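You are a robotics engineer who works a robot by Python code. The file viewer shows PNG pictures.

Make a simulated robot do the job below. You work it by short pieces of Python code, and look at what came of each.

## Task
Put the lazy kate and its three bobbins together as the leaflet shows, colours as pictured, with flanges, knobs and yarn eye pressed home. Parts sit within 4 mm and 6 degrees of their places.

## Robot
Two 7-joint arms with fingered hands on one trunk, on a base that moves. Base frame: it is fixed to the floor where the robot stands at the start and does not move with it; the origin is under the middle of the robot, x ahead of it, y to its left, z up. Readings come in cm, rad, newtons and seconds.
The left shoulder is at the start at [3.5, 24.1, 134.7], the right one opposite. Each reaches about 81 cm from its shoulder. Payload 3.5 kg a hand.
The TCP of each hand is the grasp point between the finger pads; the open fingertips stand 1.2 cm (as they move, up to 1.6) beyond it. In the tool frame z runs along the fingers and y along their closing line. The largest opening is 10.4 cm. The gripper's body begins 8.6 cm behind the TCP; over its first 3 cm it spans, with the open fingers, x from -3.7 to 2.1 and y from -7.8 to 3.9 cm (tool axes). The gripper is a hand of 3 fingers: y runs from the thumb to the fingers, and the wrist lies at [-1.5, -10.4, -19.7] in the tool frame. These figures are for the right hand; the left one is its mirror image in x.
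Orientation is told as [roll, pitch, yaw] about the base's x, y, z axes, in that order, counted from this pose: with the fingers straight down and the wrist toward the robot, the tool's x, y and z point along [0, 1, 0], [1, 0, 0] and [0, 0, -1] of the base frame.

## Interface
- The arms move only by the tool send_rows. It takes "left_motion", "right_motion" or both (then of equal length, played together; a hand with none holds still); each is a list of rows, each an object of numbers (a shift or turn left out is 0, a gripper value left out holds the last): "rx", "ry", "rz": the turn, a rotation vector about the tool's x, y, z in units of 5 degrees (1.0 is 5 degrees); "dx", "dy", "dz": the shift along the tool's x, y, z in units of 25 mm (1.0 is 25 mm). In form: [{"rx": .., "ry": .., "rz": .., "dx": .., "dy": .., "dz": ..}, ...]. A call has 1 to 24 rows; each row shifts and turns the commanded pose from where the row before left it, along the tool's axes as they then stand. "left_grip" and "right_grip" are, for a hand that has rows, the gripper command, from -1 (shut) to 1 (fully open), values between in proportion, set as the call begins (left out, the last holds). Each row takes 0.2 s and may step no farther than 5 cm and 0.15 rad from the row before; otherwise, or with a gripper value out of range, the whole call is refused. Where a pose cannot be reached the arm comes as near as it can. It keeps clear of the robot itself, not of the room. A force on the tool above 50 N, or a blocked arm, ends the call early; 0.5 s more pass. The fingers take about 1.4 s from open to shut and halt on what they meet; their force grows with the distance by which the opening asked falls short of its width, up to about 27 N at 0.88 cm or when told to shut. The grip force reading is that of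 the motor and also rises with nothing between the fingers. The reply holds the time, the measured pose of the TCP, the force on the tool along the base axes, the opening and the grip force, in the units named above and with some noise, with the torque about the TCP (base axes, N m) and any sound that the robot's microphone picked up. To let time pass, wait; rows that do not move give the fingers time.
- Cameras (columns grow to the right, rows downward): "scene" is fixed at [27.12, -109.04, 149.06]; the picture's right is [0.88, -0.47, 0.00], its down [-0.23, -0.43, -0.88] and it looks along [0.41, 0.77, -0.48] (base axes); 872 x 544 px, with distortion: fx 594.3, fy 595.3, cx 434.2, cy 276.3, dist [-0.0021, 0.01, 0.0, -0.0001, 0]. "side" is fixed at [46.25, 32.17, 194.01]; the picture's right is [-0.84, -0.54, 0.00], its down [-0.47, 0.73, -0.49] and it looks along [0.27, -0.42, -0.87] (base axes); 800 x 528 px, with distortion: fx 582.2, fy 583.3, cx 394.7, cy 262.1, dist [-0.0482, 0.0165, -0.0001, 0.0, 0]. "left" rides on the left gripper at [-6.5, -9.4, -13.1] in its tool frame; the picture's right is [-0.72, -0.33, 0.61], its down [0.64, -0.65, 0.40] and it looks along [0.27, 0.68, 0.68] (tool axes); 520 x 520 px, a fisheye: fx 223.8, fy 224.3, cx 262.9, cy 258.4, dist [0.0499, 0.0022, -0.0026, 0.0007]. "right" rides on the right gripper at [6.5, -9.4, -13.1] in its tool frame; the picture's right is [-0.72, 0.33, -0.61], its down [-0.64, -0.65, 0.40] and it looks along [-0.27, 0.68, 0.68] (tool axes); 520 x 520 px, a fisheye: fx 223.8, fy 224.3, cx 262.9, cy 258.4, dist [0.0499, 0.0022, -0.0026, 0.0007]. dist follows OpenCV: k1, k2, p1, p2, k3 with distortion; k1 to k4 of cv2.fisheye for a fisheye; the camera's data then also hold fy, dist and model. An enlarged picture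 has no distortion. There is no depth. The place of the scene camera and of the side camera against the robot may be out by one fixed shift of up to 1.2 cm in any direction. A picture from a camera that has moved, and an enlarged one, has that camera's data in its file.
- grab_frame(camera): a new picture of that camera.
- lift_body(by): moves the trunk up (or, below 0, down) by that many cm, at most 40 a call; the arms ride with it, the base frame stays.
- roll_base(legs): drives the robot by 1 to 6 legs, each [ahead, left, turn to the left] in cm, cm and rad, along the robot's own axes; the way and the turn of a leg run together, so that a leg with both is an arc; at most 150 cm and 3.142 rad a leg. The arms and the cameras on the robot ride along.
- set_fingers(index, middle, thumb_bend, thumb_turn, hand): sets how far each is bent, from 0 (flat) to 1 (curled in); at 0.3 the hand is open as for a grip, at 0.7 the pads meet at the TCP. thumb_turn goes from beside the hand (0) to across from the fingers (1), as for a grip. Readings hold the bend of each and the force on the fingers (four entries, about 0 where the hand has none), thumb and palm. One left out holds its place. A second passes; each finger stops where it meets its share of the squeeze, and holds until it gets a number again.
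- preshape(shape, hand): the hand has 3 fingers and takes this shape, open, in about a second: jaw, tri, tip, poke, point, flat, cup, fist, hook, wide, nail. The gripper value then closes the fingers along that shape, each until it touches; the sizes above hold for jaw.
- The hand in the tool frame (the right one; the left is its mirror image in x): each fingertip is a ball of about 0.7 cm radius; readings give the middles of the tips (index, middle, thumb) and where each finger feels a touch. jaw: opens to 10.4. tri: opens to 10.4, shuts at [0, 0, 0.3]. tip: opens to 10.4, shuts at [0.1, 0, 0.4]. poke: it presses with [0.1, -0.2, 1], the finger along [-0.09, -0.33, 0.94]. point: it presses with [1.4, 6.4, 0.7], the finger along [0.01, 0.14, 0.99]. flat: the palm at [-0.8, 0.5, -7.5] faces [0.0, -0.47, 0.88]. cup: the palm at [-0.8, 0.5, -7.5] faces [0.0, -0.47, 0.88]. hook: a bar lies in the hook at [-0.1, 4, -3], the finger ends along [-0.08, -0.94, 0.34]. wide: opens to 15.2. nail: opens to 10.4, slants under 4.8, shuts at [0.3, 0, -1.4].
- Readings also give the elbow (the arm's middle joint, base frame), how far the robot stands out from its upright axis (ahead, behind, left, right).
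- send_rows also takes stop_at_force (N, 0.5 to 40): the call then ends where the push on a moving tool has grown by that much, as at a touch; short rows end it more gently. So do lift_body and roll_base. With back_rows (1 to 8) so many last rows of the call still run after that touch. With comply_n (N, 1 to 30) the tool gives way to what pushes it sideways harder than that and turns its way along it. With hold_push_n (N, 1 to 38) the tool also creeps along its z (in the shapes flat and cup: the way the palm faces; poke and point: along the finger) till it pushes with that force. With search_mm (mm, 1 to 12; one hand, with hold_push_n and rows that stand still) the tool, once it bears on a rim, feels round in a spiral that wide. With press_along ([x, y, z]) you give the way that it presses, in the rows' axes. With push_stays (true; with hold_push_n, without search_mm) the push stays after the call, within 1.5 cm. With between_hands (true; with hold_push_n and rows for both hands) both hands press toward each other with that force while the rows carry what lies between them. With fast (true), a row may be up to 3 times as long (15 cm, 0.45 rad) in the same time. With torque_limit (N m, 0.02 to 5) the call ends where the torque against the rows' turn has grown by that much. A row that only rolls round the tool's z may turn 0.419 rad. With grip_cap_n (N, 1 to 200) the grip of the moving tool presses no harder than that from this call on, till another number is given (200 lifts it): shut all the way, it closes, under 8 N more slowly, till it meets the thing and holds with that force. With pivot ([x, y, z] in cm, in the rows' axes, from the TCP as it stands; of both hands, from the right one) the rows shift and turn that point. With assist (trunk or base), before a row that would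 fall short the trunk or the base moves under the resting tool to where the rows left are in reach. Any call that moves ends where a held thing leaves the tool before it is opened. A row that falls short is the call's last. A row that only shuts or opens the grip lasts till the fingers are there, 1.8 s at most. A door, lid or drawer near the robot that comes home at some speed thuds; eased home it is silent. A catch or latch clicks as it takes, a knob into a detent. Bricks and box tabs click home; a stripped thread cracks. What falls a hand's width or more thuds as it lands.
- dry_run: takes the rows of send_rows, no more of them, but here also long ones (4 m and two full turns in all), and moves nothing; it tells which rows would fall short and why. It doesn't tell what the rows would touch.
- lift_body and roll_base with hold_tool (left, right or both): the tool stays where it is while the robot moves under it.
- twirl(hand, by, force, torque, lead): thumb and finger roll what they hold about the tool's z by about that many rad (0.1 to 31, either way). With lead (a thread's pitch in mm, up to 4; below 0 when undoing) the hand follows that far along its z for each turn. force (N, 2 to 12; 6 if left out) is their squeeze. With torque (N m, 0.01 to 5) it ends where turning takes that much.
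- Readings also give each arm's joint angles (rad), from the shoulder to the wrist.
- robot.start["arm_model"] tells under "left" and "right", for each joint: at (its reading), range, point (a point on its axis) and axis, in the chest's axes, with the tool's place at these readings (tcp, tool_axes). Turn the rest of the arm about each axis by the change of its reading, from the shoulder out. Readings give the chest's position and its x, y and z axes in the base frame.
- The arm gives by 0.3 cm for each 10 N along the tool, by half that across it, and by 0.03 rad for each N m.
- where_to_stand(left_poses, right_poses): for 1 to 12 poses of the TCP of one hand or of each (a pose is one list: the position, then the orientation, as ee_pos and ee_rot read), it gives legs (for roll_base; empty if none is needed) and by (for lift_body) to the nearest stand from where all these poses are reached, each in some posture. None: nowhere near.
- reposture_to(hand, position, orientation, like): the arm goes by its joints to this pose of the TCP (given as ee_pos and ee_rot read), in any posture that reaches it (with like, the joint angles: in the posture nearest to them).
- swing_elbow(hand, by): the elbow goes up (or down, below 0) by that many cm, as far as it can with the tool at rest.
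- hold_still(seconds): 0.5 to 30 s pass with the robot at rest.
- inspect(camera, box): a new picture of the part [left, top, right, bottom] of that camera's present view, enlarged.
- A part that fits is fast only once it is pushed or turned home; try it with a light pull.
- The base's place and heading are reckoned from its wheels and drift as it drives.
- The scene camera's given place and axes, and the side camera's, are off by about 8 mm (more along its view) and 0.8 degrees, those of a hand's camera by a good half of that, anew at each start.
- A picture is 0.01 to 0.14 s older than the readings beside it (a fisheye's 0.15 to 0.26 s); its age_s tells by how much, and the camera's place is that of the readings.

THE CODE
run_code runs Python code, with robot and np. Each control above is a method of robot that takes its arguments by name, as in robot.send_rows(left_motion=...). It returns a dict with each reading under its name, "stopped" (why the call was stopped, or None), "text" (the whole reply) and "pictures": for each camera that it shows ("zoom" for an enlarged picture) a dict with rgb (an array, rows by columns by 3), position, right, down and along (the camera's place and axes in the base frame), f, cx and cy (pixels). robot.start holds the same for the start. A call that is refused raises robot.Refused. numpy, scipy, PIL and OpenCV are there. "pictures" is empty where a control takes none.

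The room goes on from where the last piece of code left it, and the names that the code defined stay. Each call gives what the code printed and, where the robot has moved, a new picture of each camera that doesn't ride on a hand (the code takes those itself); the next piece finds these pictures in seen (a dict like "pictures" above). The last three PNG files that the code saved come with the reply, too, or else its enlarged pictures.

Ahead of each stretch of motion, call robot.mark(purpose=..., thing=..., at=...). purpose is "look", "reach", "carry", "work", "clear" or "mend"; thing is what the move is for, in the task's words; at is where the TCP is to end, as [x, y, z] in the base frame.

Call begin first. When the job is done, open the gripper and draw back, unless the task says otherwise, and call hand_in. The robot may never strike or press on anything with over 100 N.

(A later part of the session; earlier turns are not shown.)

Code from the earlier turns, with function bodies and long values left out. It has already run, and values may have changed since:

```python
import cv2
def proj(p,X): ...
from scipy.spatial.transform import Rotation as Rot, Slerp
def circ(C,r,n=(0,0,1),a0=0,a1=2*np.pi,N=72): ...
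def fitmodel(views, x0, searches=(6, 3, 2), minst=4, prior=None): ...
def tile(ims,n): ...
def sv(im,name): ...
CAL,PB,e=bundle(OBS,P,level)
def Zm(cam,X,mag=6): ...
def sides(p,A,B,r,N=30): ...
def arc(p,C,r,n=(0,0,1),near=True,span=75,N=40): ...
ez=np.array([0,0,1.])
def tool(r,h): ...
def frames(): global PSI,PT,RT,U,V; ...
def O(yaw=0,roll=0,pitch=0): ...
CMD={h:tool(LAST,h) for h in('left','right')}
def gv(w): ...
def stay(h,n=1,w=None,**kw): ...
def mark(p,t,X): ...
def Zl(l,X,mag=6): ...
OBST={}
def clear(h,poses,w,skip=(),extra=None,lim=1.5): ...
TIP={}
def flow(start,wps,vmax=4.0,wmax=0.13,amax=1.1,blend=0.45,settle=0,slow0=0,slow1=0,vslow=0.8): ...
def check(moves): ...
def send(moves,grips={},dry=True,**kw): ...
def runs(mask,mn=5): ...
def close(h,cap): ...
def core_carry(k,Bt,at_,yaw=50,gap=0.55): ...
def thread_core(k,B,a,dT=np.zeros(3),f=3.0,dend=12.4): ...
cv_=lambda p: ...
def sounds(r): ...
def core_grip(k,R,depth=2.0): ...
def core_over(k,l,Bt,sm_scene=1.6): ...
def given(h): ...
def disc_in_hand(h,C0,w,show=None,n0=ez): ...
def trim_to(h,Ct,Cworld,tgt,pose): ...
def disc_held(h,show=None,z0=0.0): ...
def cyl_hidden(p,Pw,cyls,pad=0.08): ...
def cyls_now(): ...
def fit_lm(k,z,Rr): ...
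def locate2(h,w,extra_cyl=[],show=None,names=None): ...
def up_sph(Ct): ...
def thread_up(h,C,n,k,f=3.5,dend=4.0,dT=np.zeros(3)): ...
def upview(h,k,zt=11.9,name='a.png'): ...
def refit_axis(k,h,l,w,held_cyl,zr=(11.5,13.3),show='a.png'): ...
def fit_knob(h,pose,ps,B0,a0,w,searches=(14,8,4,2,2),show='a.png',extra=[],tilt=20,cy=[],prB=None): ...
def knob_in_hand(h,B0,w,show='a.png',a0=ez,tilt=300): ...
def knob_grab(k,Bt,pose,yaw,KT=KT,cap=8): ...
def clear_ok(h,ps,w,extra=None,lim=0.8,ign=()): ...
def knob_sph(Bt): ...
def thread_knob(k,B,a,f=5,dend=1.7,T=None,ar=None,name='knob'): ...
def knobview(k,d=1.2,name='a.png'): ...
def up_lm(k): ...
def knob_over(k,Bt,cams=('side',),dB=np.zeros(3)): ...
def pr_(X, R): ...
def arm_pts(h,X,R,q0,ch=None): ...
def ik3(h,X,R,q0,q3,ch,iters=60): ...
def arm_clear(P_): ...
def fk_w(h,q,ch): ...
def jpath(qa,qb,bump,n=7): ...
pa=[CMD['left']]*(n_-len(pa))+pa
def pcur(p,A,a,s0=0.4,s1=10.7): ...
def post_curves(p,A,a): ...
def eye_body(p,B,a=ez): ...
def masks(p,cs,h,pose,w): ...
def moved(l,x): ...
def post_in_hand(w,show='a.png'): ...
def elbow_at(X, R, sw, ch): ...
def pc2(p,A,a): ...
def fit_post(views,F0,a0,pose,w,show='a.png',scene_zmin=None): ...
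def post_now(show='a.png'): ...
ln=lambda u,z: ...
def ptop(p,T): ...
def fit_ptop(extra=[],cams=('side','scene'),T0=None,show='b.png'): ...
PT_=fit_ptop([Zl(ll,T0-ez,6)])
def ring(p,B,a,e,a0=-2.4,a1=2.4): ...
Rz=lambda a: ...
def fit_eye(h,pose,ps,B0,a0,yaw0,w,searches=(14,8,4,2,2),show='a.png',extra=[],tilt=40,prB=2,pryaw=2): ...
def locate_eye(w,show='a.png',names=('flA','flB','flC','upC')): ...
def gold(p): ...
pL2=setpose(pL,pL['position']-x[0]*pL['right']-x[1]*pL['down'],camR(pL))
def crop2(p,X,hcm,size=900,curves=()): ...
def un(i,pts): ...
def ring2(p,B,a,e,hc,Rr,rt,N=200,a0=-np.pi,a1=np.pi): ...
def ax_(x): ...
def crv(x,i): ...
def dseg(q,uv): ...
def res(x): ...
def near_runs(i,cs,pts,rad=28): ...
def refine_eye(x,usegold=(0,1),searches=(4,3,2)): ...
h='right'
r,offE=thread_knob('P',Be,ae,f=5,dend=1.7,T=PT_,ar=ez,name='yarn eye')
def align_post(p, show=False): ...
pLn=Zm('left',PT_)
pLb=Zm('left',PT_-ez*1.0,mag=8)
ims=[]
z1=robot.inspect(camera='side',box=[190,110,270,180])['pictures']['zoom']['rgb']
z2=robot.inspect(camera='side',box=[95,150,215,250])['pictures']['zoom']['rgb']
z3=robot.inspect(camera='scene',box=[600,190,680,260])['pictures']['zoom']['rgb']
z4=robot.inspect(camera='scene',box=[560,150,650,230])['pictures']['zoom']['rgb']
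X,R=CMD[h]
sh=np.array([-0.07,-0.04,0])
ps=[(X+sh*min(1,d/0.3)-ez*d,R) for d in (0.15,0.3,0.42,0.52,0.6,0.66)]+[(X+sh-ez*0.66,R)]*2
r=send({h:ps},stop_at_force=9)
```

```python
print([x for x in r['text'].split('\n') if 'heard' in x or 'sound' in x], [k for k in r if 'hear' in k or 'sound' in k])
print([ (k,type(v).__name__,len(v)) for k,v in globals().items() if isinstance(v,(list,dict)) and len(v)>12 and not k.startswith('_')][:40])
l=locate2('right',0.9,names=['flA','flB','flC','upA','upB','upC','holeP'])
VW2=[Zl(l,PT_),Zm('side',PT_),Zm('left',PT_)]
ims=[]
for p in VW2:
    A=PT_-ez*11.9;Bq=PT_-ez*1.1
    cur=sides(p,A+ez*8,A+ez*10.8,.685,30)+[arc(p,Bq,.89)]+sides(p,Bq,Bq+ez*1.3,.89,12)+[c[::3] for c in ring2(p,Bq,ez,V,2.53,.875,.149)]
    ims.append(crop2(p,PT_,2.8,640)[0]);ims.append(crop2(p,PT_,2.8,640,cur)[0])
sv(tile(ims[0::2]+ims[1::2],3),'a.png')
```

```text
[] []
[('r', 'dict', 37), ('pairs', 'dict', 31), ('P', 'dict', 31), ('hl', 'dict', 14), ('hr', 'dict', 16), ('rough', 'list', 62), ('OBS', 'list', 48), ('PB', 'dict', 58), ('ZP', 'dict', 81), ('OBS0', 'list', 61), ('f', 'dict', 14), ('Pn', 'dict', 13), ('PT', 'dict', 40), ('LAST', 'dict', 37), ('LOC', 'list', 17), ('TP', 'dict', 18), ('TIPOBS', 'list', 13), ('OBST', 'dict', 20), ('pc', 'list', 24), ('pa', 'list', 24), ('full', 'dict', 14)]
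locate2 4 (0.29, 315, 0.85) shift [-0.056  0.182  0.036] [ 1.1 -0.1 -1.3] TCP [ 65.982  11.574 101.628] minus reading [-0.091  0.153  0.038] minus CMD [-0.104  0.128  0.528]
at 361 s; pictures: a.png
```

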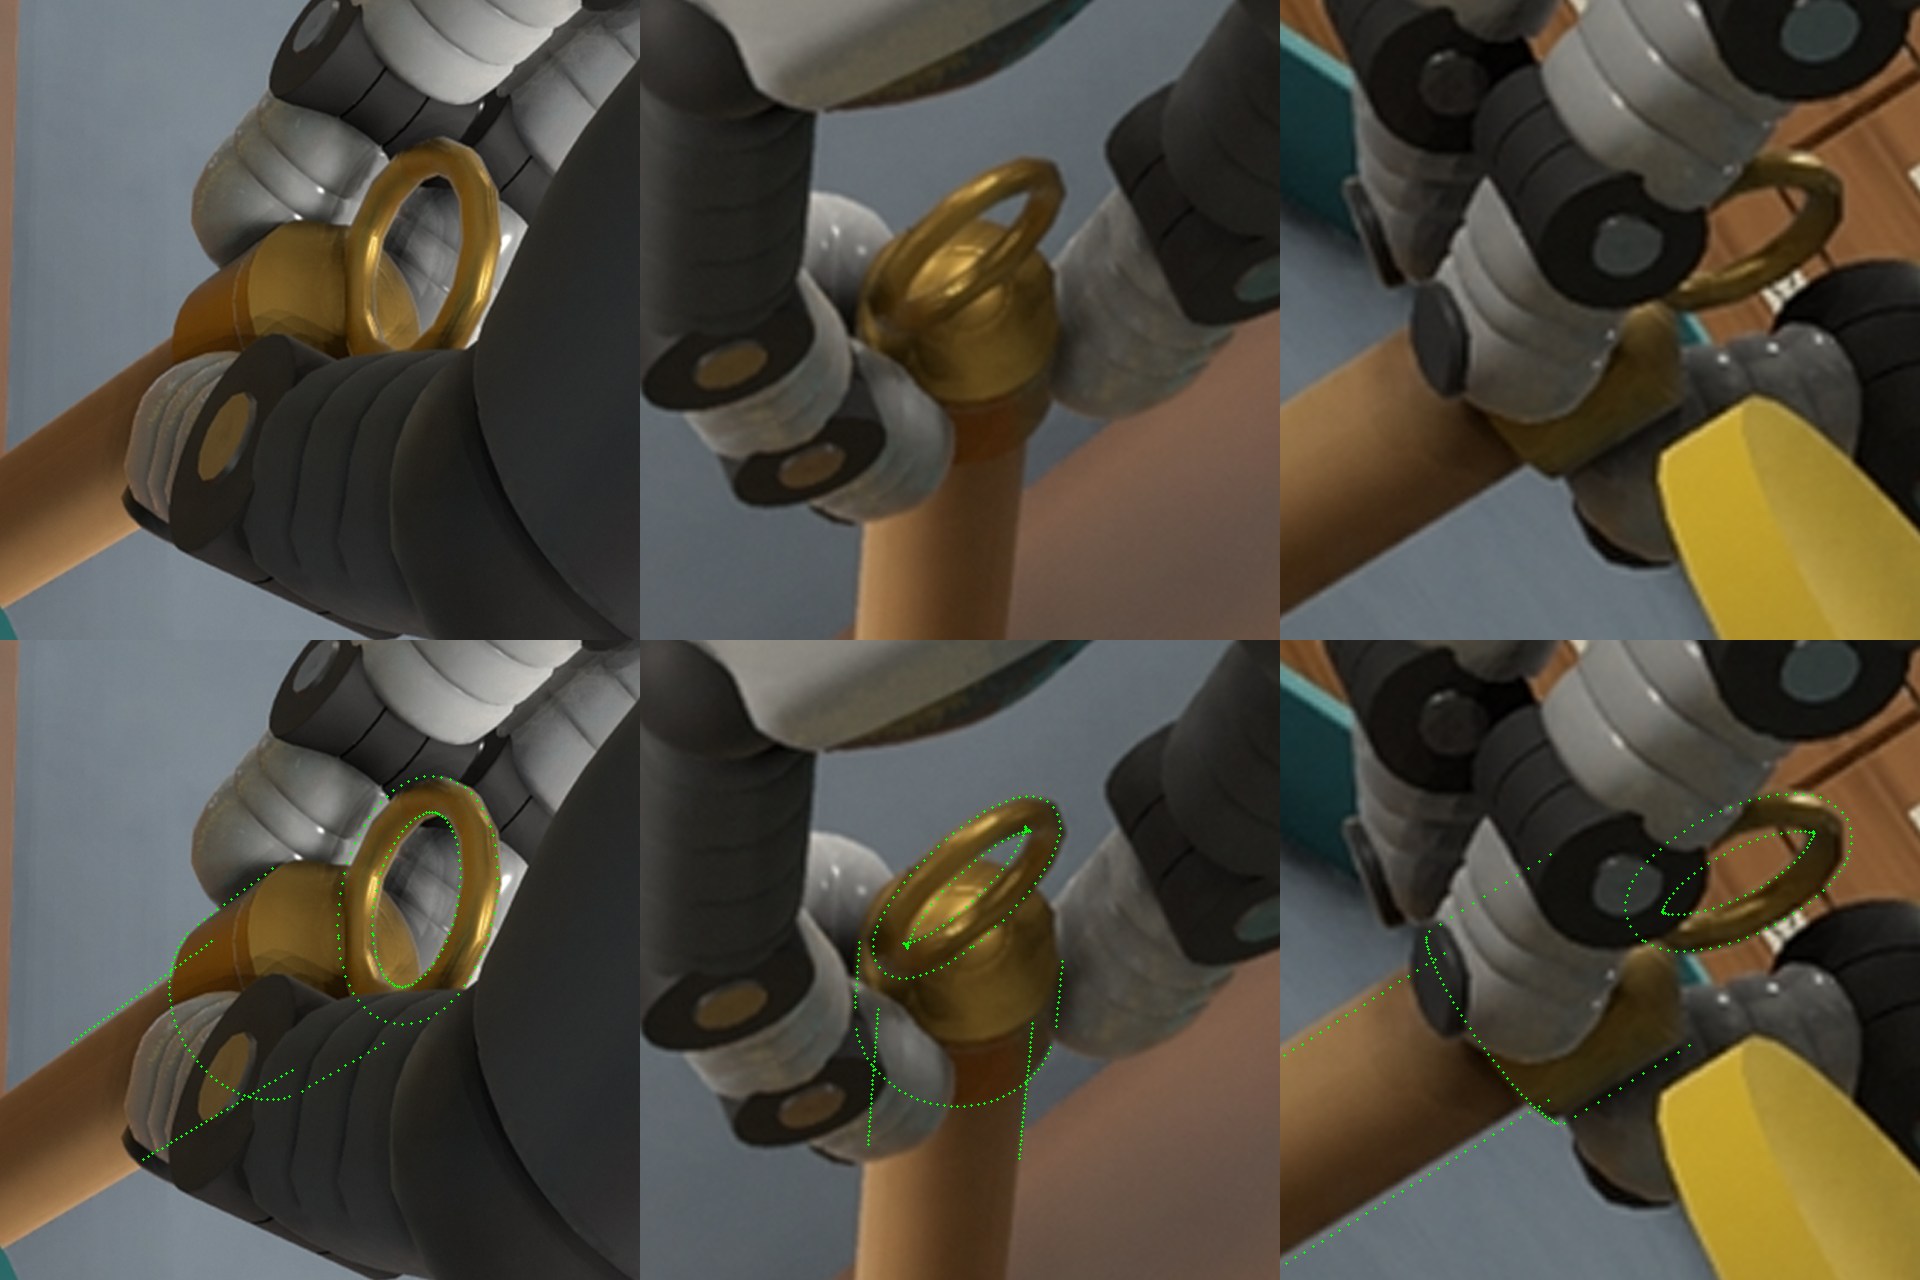

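```python
X,R=CMD[h]
ps=[(X-ez*d,R) for d in (0.12,0.24,0.34,0.42)]+[(X-ez*0.42,R)]*2
mark('work','yarn eye',ps[-1][0])
r=send({h:ps},stop_at_force=8)
print(sounds(r),r['stopped'],r.get('right_mean force'))
```

```text
off [-0.017  0.089  0.48 ] [6.3 1.4 0.1]
right t 362.2 stop None uvz [ 66.07   11.534 101.16 ] rpy [ 4.9 -2.2 63.5] F [ 0.125 -0.066 10.4  ] T [0.004 0.054 0.01 ] w 0.95 gf 7.8
   tips [[0.58, 0.87, 0.34], [-1.12, 1.03, 0.33], [-0.03, -1.39, 0.29]] ff [6.4, 4.4, 0.0, 0.1, 7.8, 0.1] q [1.405, 0.588, -1.555, 1.972, 0.96, -0.949, 0.756]
   >> left_mean force: [0.27, -0.09, -0.11]
   >> right_mean force: [0.27, -0.22, 11.04]
   >> right_touch: [[0.27, 0.62, 0.23], [-0.79, 0.62, 0.38], [0.07, -0.84, 0.32]]
   >> right joints allow a turn about the tool's z of: [2.443, -3.142]
   >> heard: snap
['heard: snap'] None [0.27, -0.22, 11.04]
at 362 s; pictures: scene, side
```

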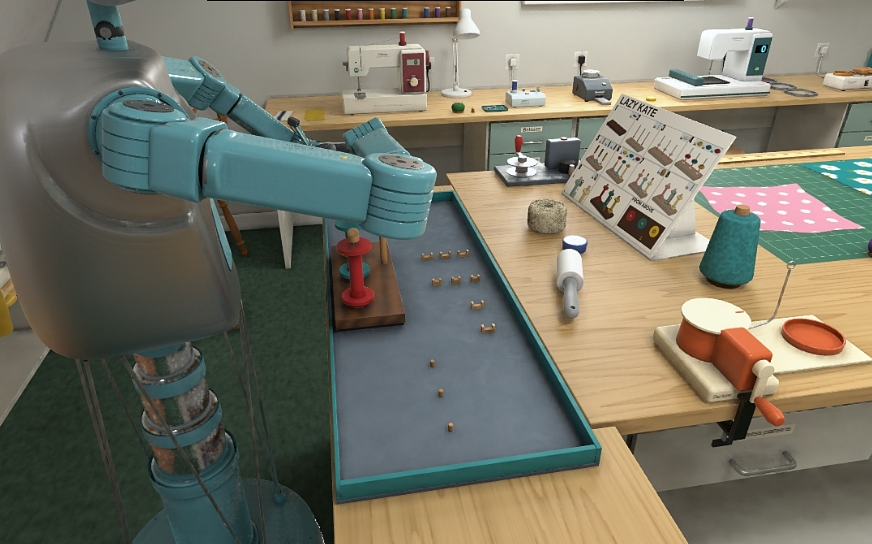

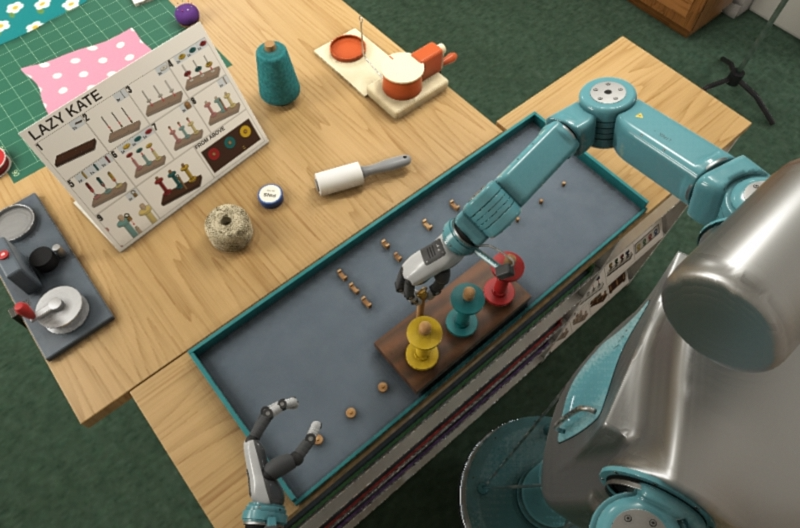

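```python
VWold=VW2
l=locate2('right',0.9,names=['flA','flB','flC','upA','upB','upC','holeP'])
VW2=[Zl(l,PT_),Zm('side',PT_),Zm('left',PT_)]
ims=[]
for p in VW2:
    A=PT_-ez*11.9;Bq=PT_-ez*1.1
    cur=sides(p,A+ez*8,A+ez*10.8,.685,30)+[arc(p,Bq,.89)]+sides(p,Bq,Bq+ez*1.3,.89,12)+[c[::3] for c in ring2(p,Bq,ez,V,2.53,.875,.149)]
    ims.append(crop2(p,PT_,2.8,640)[0]);ims.append(crop2(p,PT_,2.8,640,cur)[0])
sv(tile(ims[0::2]+ims[1::2],3),'a.png')
```

```text
locate2 4 (0.31, 305, 0.86) shift [-0.067  0.057  0.089] [ 2.4 -1.2 -1.6] TCP [ 65.924  11.635 101.303] minus reading [-0.145  0.101  0.143] minus CMD [-0.163  0.19   0.623]
at 362 s; pictures: a.png
```

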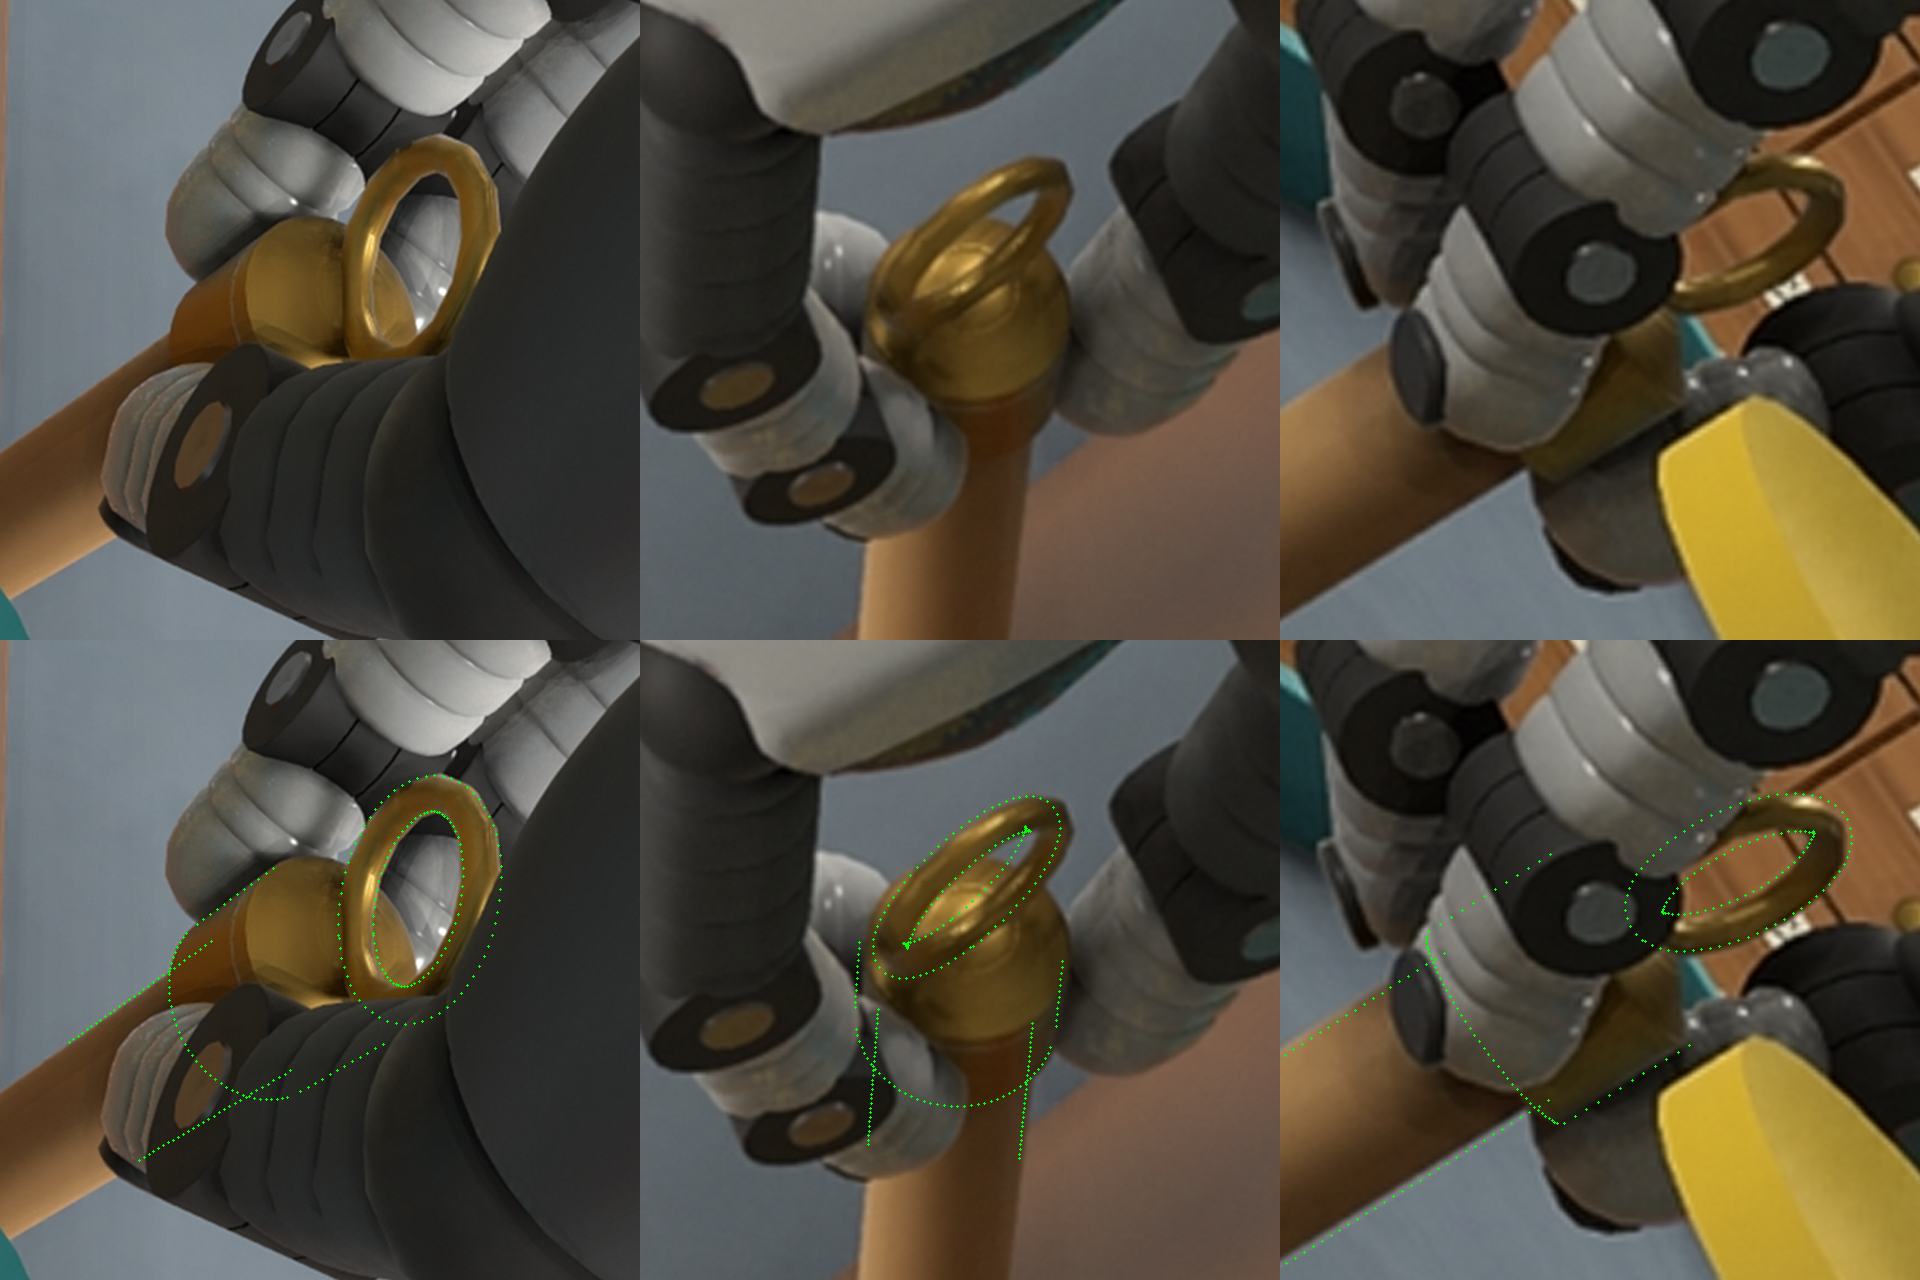

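```python
def fit_ring(views,masks,x0=None,show='a.png',searches=(5,3,2)):
    # x: centre (3), yaw, per-view image-plane shifts
    C0=PT_+ez*(2.53-1.1)
    def cur(x,i,p):
        e=np.array([np.cos(x[3]),np.sin(x[3]),0]);C=x[:3]+x[4+2*i]*p['right']+x[5+2*i]*p['down']
        return ring2(p,C,ez,e,0,.875,.149,N=120)
    x=np.r_[C0,np.arctan2(V[1],V[0]),np.zeros(2*len(views))] if x0 is None else x0
    vs=[]
    for i,(p,mk) in enumerate(zip(views,masks)):
        cs=cur(x,i,p);sel=[]
        for j,c in enumerate(cs):
            uv=proj(p,c);st=np.linalg.norm(np.gradient(uv,axis=0),axis=1)
            sel+=[(j,r_) for r_ in runs((st>0.45*st.max())&mk(c,uv,j))]
        vs.append((p,lambda x,i=i,p=p,sel=sel:(lambda cs:[cs[j][r_] for j,r_ in sel])(cur(x,i,p))))
    x,q=fitmodel(vs,x,searches=searches,minst=2.0,prior=lambda x:np.r_[x[4:]*3,(x[:3]-C0)*1])
    e=RT.T@np.array([np.cos(x[3]),np.sin(x[3]),0]);print('ring %.1f'%np.degrees(np.arctan2(e[1],e[0])),'centre',RT.T@(x[:3]-C0),x[4:],q)
    if show: sv(tile([crop2(p,C0,1.8,640,f(x))[0] for p,f in vs],3),show)
    return x
Cz=PT_[2]+1.43
mR=lambda c,uv,j:(c-PT_)@V>-0.3
mS=lambda c,uv,j:c[:,2]>Cz-0.3
mL=lambda c,uv,j:((c-PT_)@V<-0.1)|(c[:,2]>Cz+0.5)
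x1=fit_ring(VW2,[mR,mS,mL],searches=(8,5,3,2))
x2=fit_ring([VW2[1]],[mS],show=None,searches=(8,5,3,2))
x2=fit_ring([VW2[0]],[mR],show=None,searches=(8,5,3,2))
x2=fit_ring([VW2[2]],[mL],show=None,searches=(8,5,3,2))
```

```text
ring 86.5 centre [ 0.032 -0.121 -0.052] [-0.011 -0.15   0.006  0.042 -0.048 -0.017] (0.23, 324, 0.85)
ring 86.5 centre [ 0.068 -0.161 -0.256] [ 0.008 -0.002] (0.18, 109, 0.99)
ring 86.2 centre [-0.017  0.004  0.016] [-0.001 -0.002] (0.43, 111, 0.67)
ring 88.5 centre [ 0.409 -1.032 -0.229] [-0.007  0.013] (0.14, 117, 0.84)
at 362 s; pictures: a.png
```

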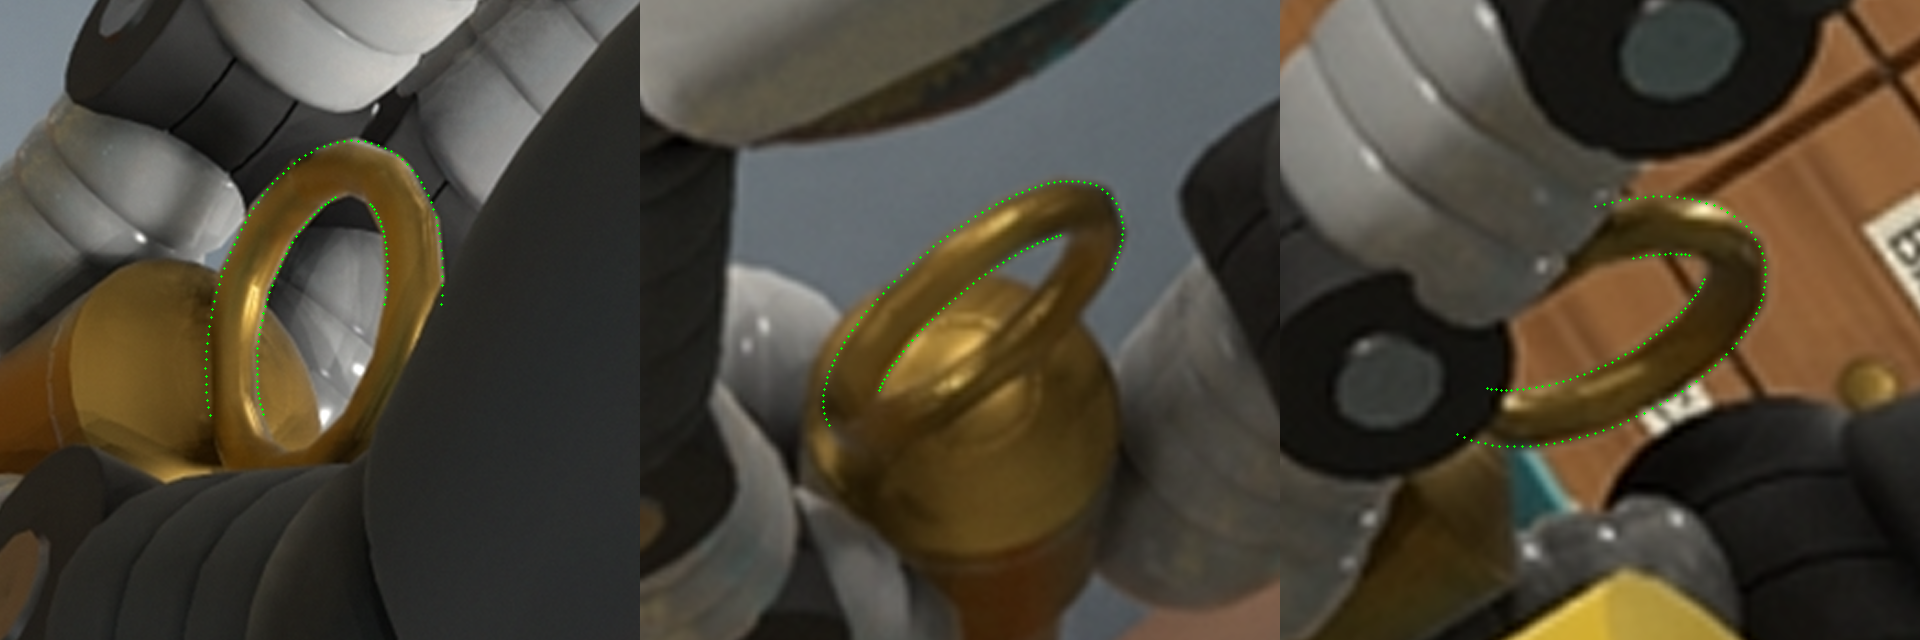

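```python
X,R=CMD[h]
Xa=tool(r,h)[0]
Pc=np.r_[Xa[:2]-offE[:2],X[2]]   # post axis in the commanded frame
def turned(dz,ang):
    Q=Rot.from_rotvec(ez*np.radians(ang)).as_matrix();return (Pc+Q@(X-Pc)+ez*dz,Q@R)
ps=[turned(0.25,0),turned(0.5,0.5),turned(0.6,2.0),turned(0.62,3.4),turned(0.62,3.4),turned(0.62,3.4)]
mark('work','yarn eye',ps[-1][0])
r=send({h:ps})
l=locate2('right',0.9,names=['flA','flB','flC','upA','upB','upC','holeP'])
VW2=[Zl(l,PT_),Zm('side',PT_),Zm('left',PT_)]
x1=fit_ring(VW2,[mR,mS,mL],searches=(8,5,3,2))
x2=fit_ring([VW2[1]],[mS],show=None,searches=(8,5,3,2))
for k in ('upA','knA','coA','flA','post'): print(k,OBST[k])
```

```text
off [ 0.013 -0.086  0.07 ] [ 7.   3.5 -4.1]
right t 363.5 stop None uvz [ 66.104  11.357 101.37 ] rpy [ 5.  -2.2 66.7] F [ 0.024 -0.412  2.2  ] T [-0.01  -0.003  0.   ] w 0.94 gf 8.2
   tips [[0.58, 0.87, 0.34], [-1.1, 0.98, 0.42], [-0.03, -1.39, 0.29]] ff [5.7, 3.6, 0.0, 0.0, 6.5, 0.1] q [1.415, 0.595, -1.557, 1.957, 1.023, -0.916, 0.668]
   >> left_mean force: [0.4, -0.49, -0.43]
   >> right_mean force: [0.42, 0.46, 2.66]
   >> right_touch: [[0.29, 0.65, 0.26], [-0.8, 0.59, 0.43], [-0.01, -0.95, 0.28]]
   >> right joints allow a turn about the tool's z of: [2.618, -3.142]
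locate2 4 (0.26, 276, 0.93) shift [0.028 0.002 0.222] [ 3.3 -1.2  0.3] TCP [ 65.926  11.527 101.44 ] minus reading [-0.178  0.171  0.07 ] minus CMD [-0.165  0.084  0.14 ]
ring 88.6 centre [ 0.041 -0.227 -0.068] [ 0.009 -0.14   0.01   0.058 -0.012  0.002] (0.23, 324, 0.84)
ring 88.6 centre [ 0.051 -0.24  -0.239] [ 0.014 -0.004] (0.17, 108, 0.97)
upA ('holeA', 3, 10.4, 12.03)
knA ('holeA', 1, 12.8, 14.85)
coA ('holeA', 1.2, 0, 11.4)
flA ('holeA', 3, 0, 1.9)
post ('holeP', 0.7, 0, 10.06)
at 364 s; pictures: scene, side, a.png
```

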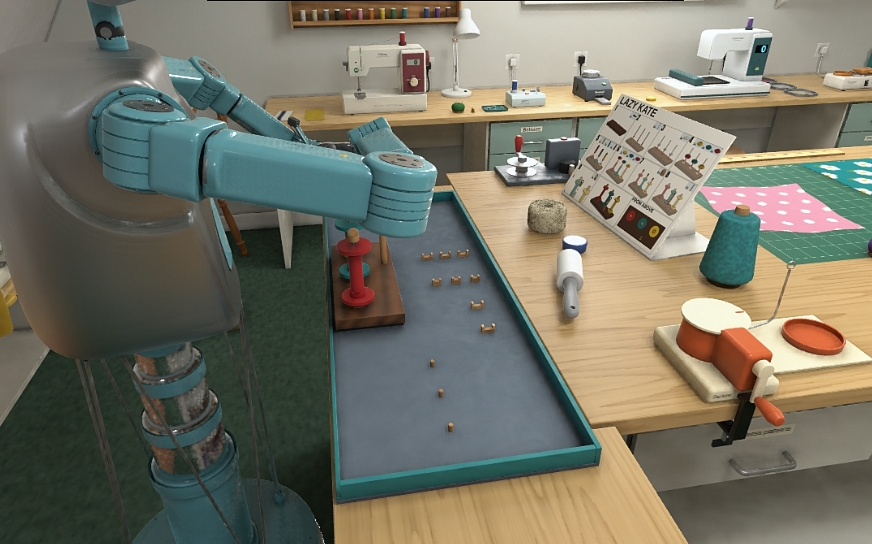

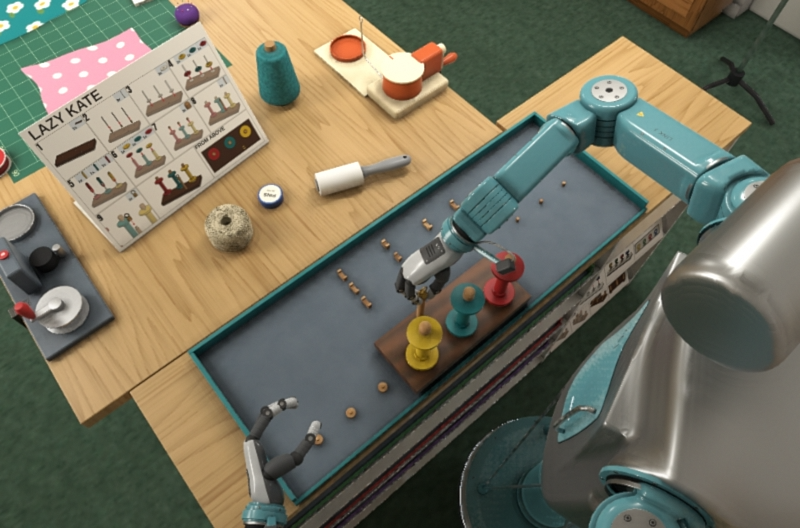

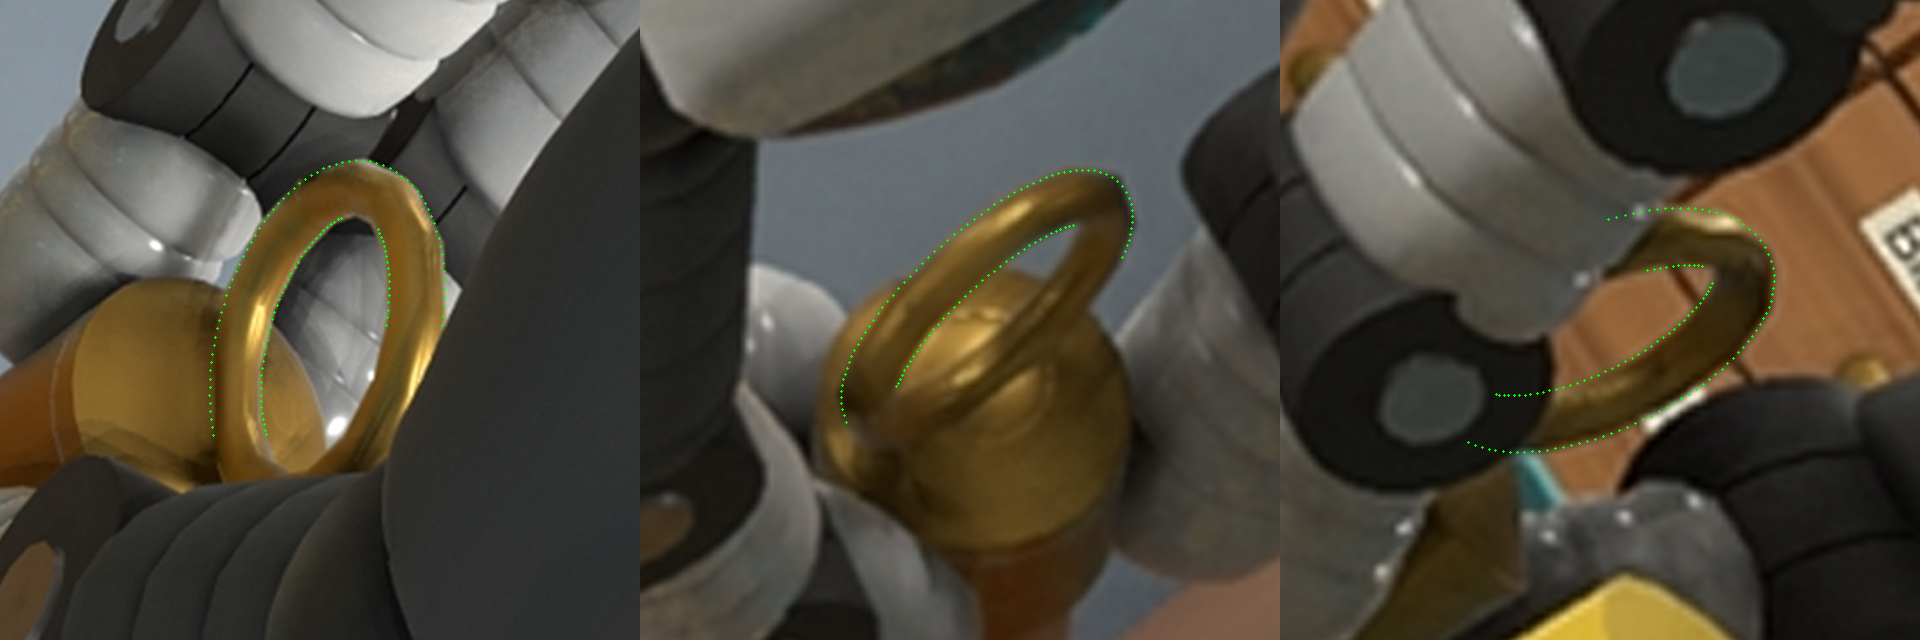

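```python
OFFS=RT@np.array([-0.14,0.15,0.08])
OBST['eye']=('holeP',1.05,8.9,12.55)
X,R=CMD[h]
def over(k,z,yaw=60):
    Hk=PB['hole'+k];Rk=O(yaw,0,0)
    return (np.r_[Hk[:2],Hk[2]+z]+Rk@np.array([0.1,0,0])-OFFS,Rk)
print([RT.T@PB['hole'+k] for k in 'ABC'],[RT.T@(TIP[k]-PB['hole'+k]) for k in 'ABC'])
up=(X+ez*5.0,R)
wA=[up,over('A',17.6),over('A',13.9)]
pa=flow(CMD[h],[(X+ez*4.2,R),(X+ez*7.6+(over('A',0)[0]-X)*np.array([.25,.25,0]),O(63,2,-1)),over('A',17.2),over('A',13.9)],vmax=3.0,slow0=0.8,slow1=1.2,settle=1)
print(len(pa));print(np.array([RT.T@p[0] for p in pa]))
for w in (3.0,3.6): clear(h,pa,w)
print(check({h:pa}))
```

```text
Traceback (most recent call last):
  File "code189", line 8, in <module>
    print([RT.T@PB['hole'+k] for k in 'ABC'],[RT.T@(TIP[k]-PB['hole'+k]) for k in 'ABC'])
                                                    ~~~^^^
KeyError: 'A'
at 364 s; pictures: none, as the robot has not moved
```

```python
print([RT.T@PB['hole'+k] for k in 'ABC'],{k:RT.T@(TIP[k]-PB[k]) for k in TIP})
pa=flow(CMD[h],[(X+ez*4.2,R),(X+ez*7.6+(over('A',0)[0]-X)*np.array([.25,.25,0]),O(63,2,-1)),over('A',17.2),over('A',13.9)],vmax=3.0,slow0=0.8,slow1=1.2,settle=1)
print(len(pa));print(np.array([RT.T@p[0] for p in pa]))
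for w in (3.0,3.6): clear(h,pa,w)
print(check({h:pa}))
```

```text
[array([59.86 , 16.521, 91.687]), array([59.86 ,  6.524, 91.673]), array([59.86 , -3.477, 91.66 ])] {'holeA': array([-0.026,  0.008, 13.993]), 'holeB': array([-0.048,  0.053, 13.992]), 'holeC': array([-0.004,  0.058, 13.993])}
12
[[ 66.091  11.443 101.838]
 [ 66.091  11.443 102.892]
 [ 66.002  11.515 104.967]
 [ 65.266  12.108 107.316]
 [ 64.121  13.031 108.667]
 [ 62.411  14.409 108.857]
 [ 60.811  15.698 108.804]
 [ 60.01   16.344 108.057]
 [ 59.913  16.421 106.782]
 [ 59.913  16.421 105.982]
 [ 59.913  16.421 105.507]
 [ 59.913  16.421 105.507]]
clearance right {'rodA': (1.11, 9, [0.0, -2.3, 0.3]), 'upB': (1.32, 0, [0.1, -3.3, -2.7]), 'upA': (0.64, 10, [-1.1, 2.3, 0.4]), 'knA': (0.51, 8, [0.0, -2.3, 0.3]), 'post': (0.83, 0, [0.6, 2.3, 0.4]), 'eye': (0.48, 2, [0.0, -2.3, 0.3])}
clearance right {'rodA': (1.41, 11, [0.6, 2.6, 0.4]), 'upB': (1.21, 0, [0.1, -3.4, -2.8]), 'upA': (0.64, 10, [-1.1, 2.6, 0.4]), 'knA': (0.81, 11, [0.6, 2.6, 0.4]), 'post': (1.11, 0, [0.6, 2.6, 0.4]), 'eye': (0.76, 0, [0.6, 2.6, 0.4])}
True
at 364 s; pictures: scene, side
```

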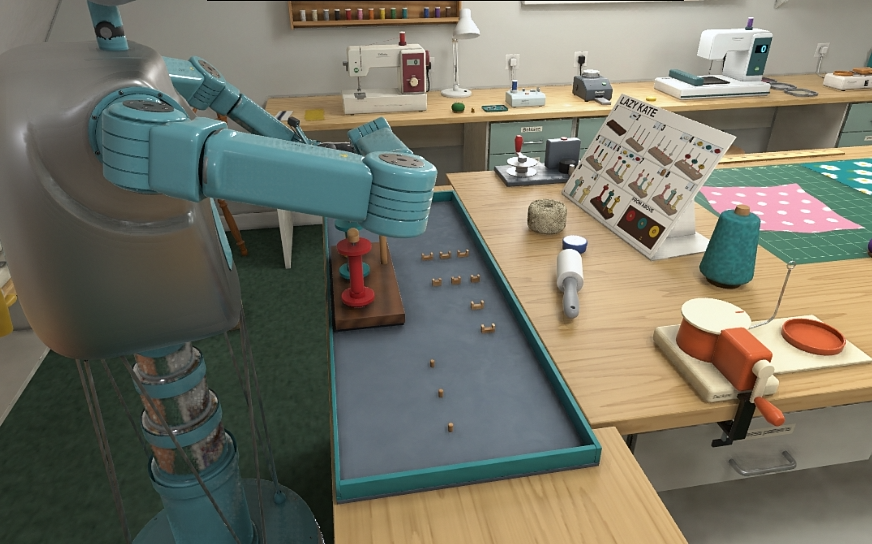

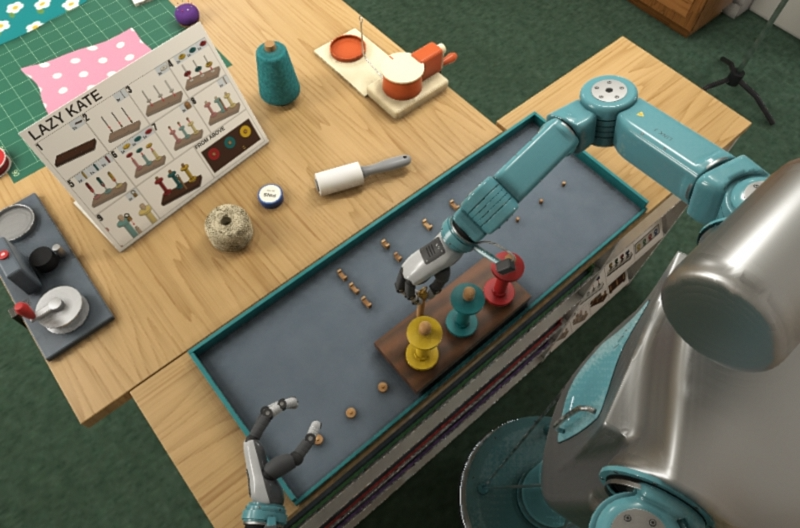

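```python
mark('clear','yarn eye',X+ez*4.2)
r=stay(h,2,w=3.2)
mark('reach','yellow bobbin flanges',pa[-1][0])
r=send({h:pa+[pa[-1]]})
print(sounds(r))
l=locate2('right',3.2,names=['flA','flB','flC','upA','upB','upC','holeP'])
KA=PB['holeA']+ez*12.5
sv(tile([crop2(p,KA,5,640,[circ(PB['holeA']+ez*12.03,3)])[0] for p in (Zl(l,KA,3),Zm('side',KA),Zm('left',KA,4))],3),'a.png')
```

```text
off [-0.186 -0.054  0.07 ] [ 6.9  3.6 -0.1]
right t 365.1 stop None uvz [ 65.905  11.389 101.37 ] rpy [ 5.  -2.2 66.9] F [ 0.072  0.441 -0.4  ] T [-0.015  0.016 -0.03 ] w 3.13 gf 0.1
   tips [[0.6, 2.26, 0.33], [-1.17, 2.32, 0.46], [-0.05, -2.34, 0.27]] ff [0.1, 0.0, 0.1, 0.0, 0.0, 0.0] q [1.414, 0.595, -1.559, 1.955, 1.021, -0.915, 0.667]
   >> left_mean force: [0.15, 0.27, 0.15]
   >> right_mean force: [0.11, -0.33, 0.9]
   >> right joints allow a turn about the tool's z of: [2.618, -3.142]
   off [-0.059 -0.099 -0.057] [3.8 4.7 6.8]
right t 367.8 stop None uvz [ 59.854  16.322 105.45 ] rpy [ 0.3 -0.1 60.4] F [-0.609 -0.399  0.1  ] T [-0.025  0.013  0.   ] w 3.16 gf 0.0
   tips [[0.6, 2.26, 0.33], [-1.17, 2.32, 0.46], [-0.05, -2.34, 0.27]] ff [0.1, 0.0, 0.0, 0.1, 0.0, 0.0] q [1.527, 0.325, -1.56, 2.032, 0.906, -1.243, 1.065]
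   >> left_mean force: [0.21, 0.19, -0.34]
   >> right_mean force: [-0.06, 0.11, -0.11]
   >> right joints allow a turn about the tool's z of: [2.269, -3.491]
[]
locate2 6 (0.27, 436, 0.86) shift [-0.113  0.054  0.066] [ 2.7 -0.9  0.3] TCP [ 59.737  16.485 105.579] minus reading [-0.117  0.163  0.129] minus CMD [-0.176  0.063  0.071]
at 368 s; pictures: scene, side, a.png
```

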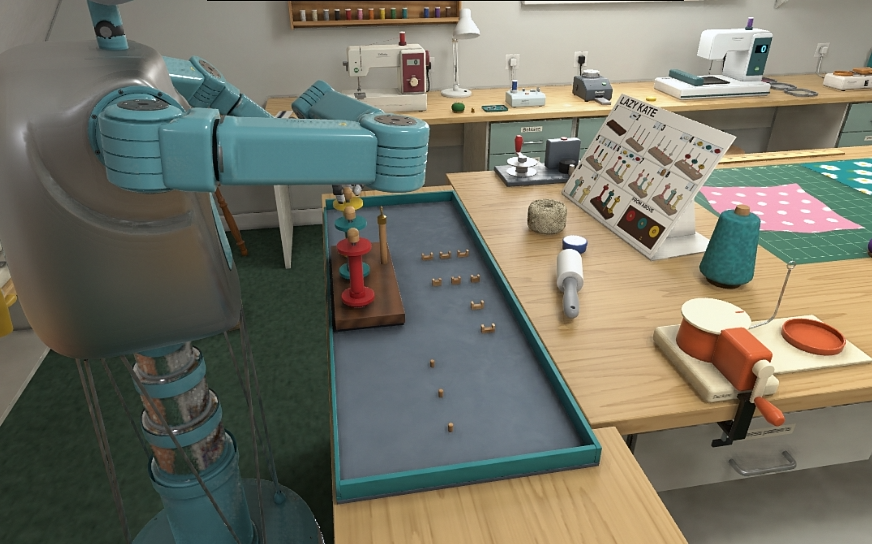

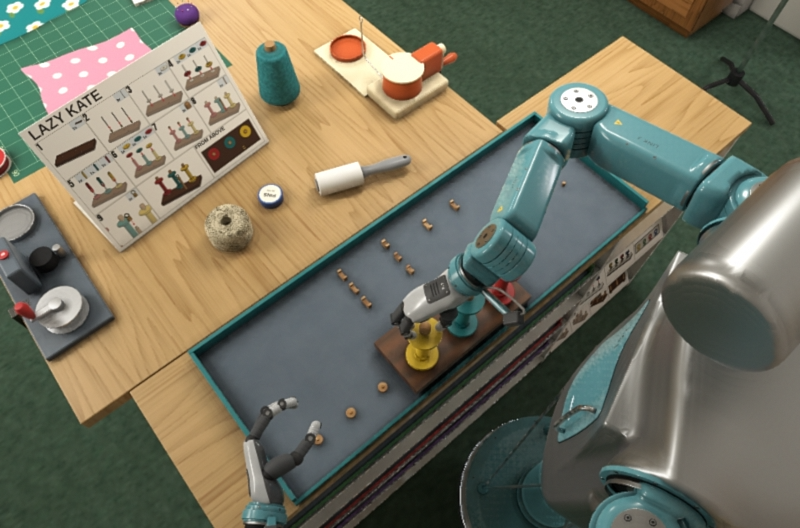

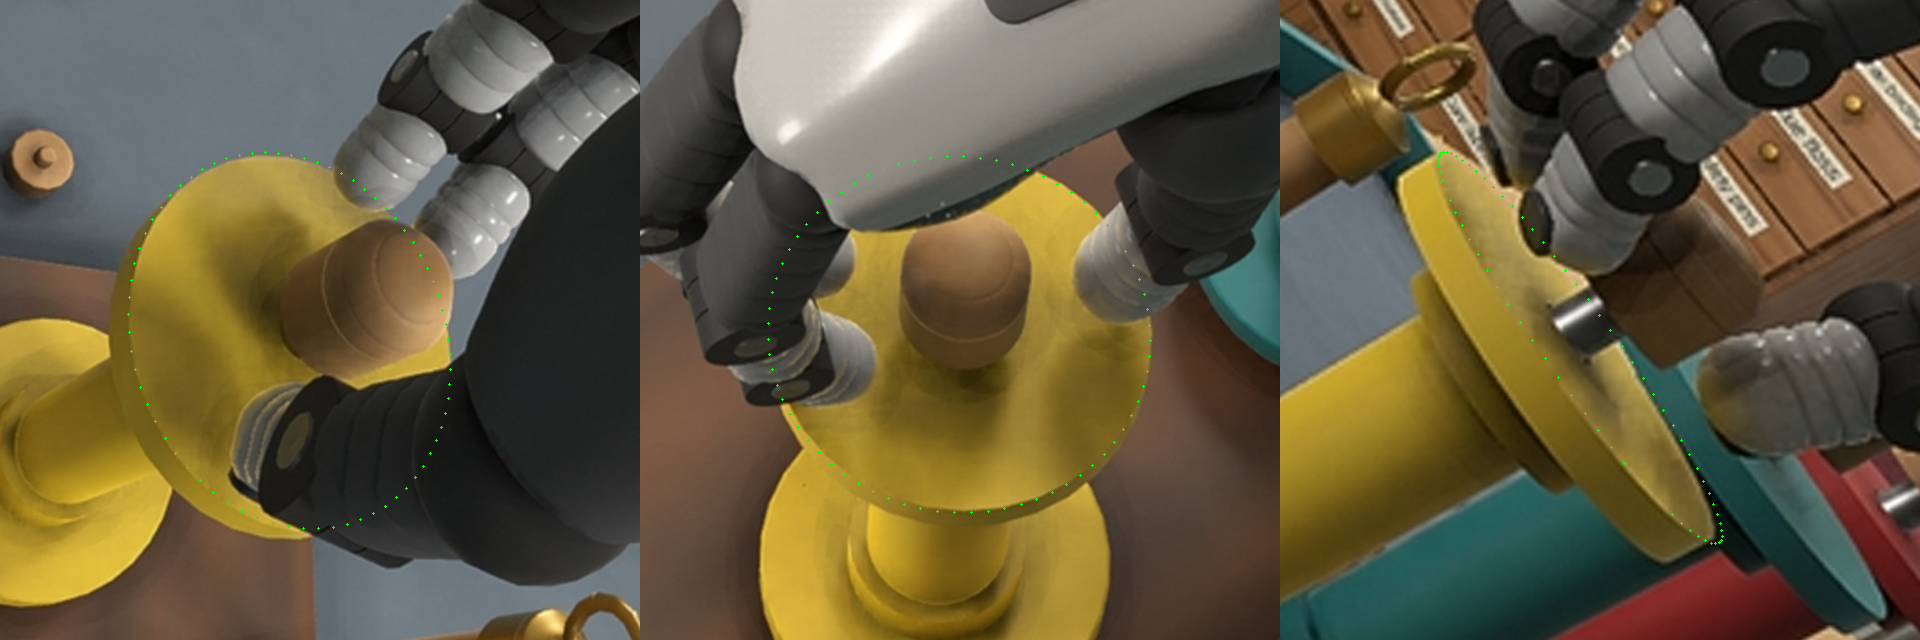

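```python
def press_bobbin(name,w=None,f=20,ds=(0.35,0.65,0.9,1.1,1.3,1.5,1.7,1.85,2.0)):
    X,R=CMD[h]
    ps=[(X-ez*d,R) for d in ds];ps+=[ps[-1]]*2
    mark('work',name,ps[-1][0])
    r=send({h:ps},{} if w is None else {h:gv(w)},stop_at_force=f)
    print(sounds(r),r['stopped']);return r
r=press_bobbin('yellow bobbin flanges',w=2.8)
```

```text
right t 370.2 stop stopped in row 10 (right hand): the force on the tool changed by as much as was asked; the commanded pose now lies on the row's line, as far along as the tool got uvz [ 59.94   16.517 104.74 ] rpy [ 0.6 -0.5 60.4] F [-1.216  0.878  2.   ] T [-0.016 -0.015 -0.05 ] w 2.54 gf 6.9
   tips [[0.68, 1.64, 0.29], [-1.13, 1.87, 0.29], [0.09, -1.57, 0.12]] ff [0.8, 0.1, 0.0, 0.1, 1.8, 0.0] q [1.524, 0.326, -1.581, 2.023, 0.89, -1.216, 1.072]
   >> right_touch: [[0.26, 1.09, 0.31], -, [0.36, -1.39, 0.87]]
   >> right joints allow a turn about the tool's z of: [2.269, -3.491]
   >> stopped in row 10 (right hand): the force on the tool changed by as much as was asked; the commanded pose now lies on the row's line, as far along as the tool got
[] stopped in row 10 (right hand): the force on the tool changed by as much as was asked; the commanded pose now lies on the row's line, as far along as the tool got
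at 370 s; pictures: scene, side
```

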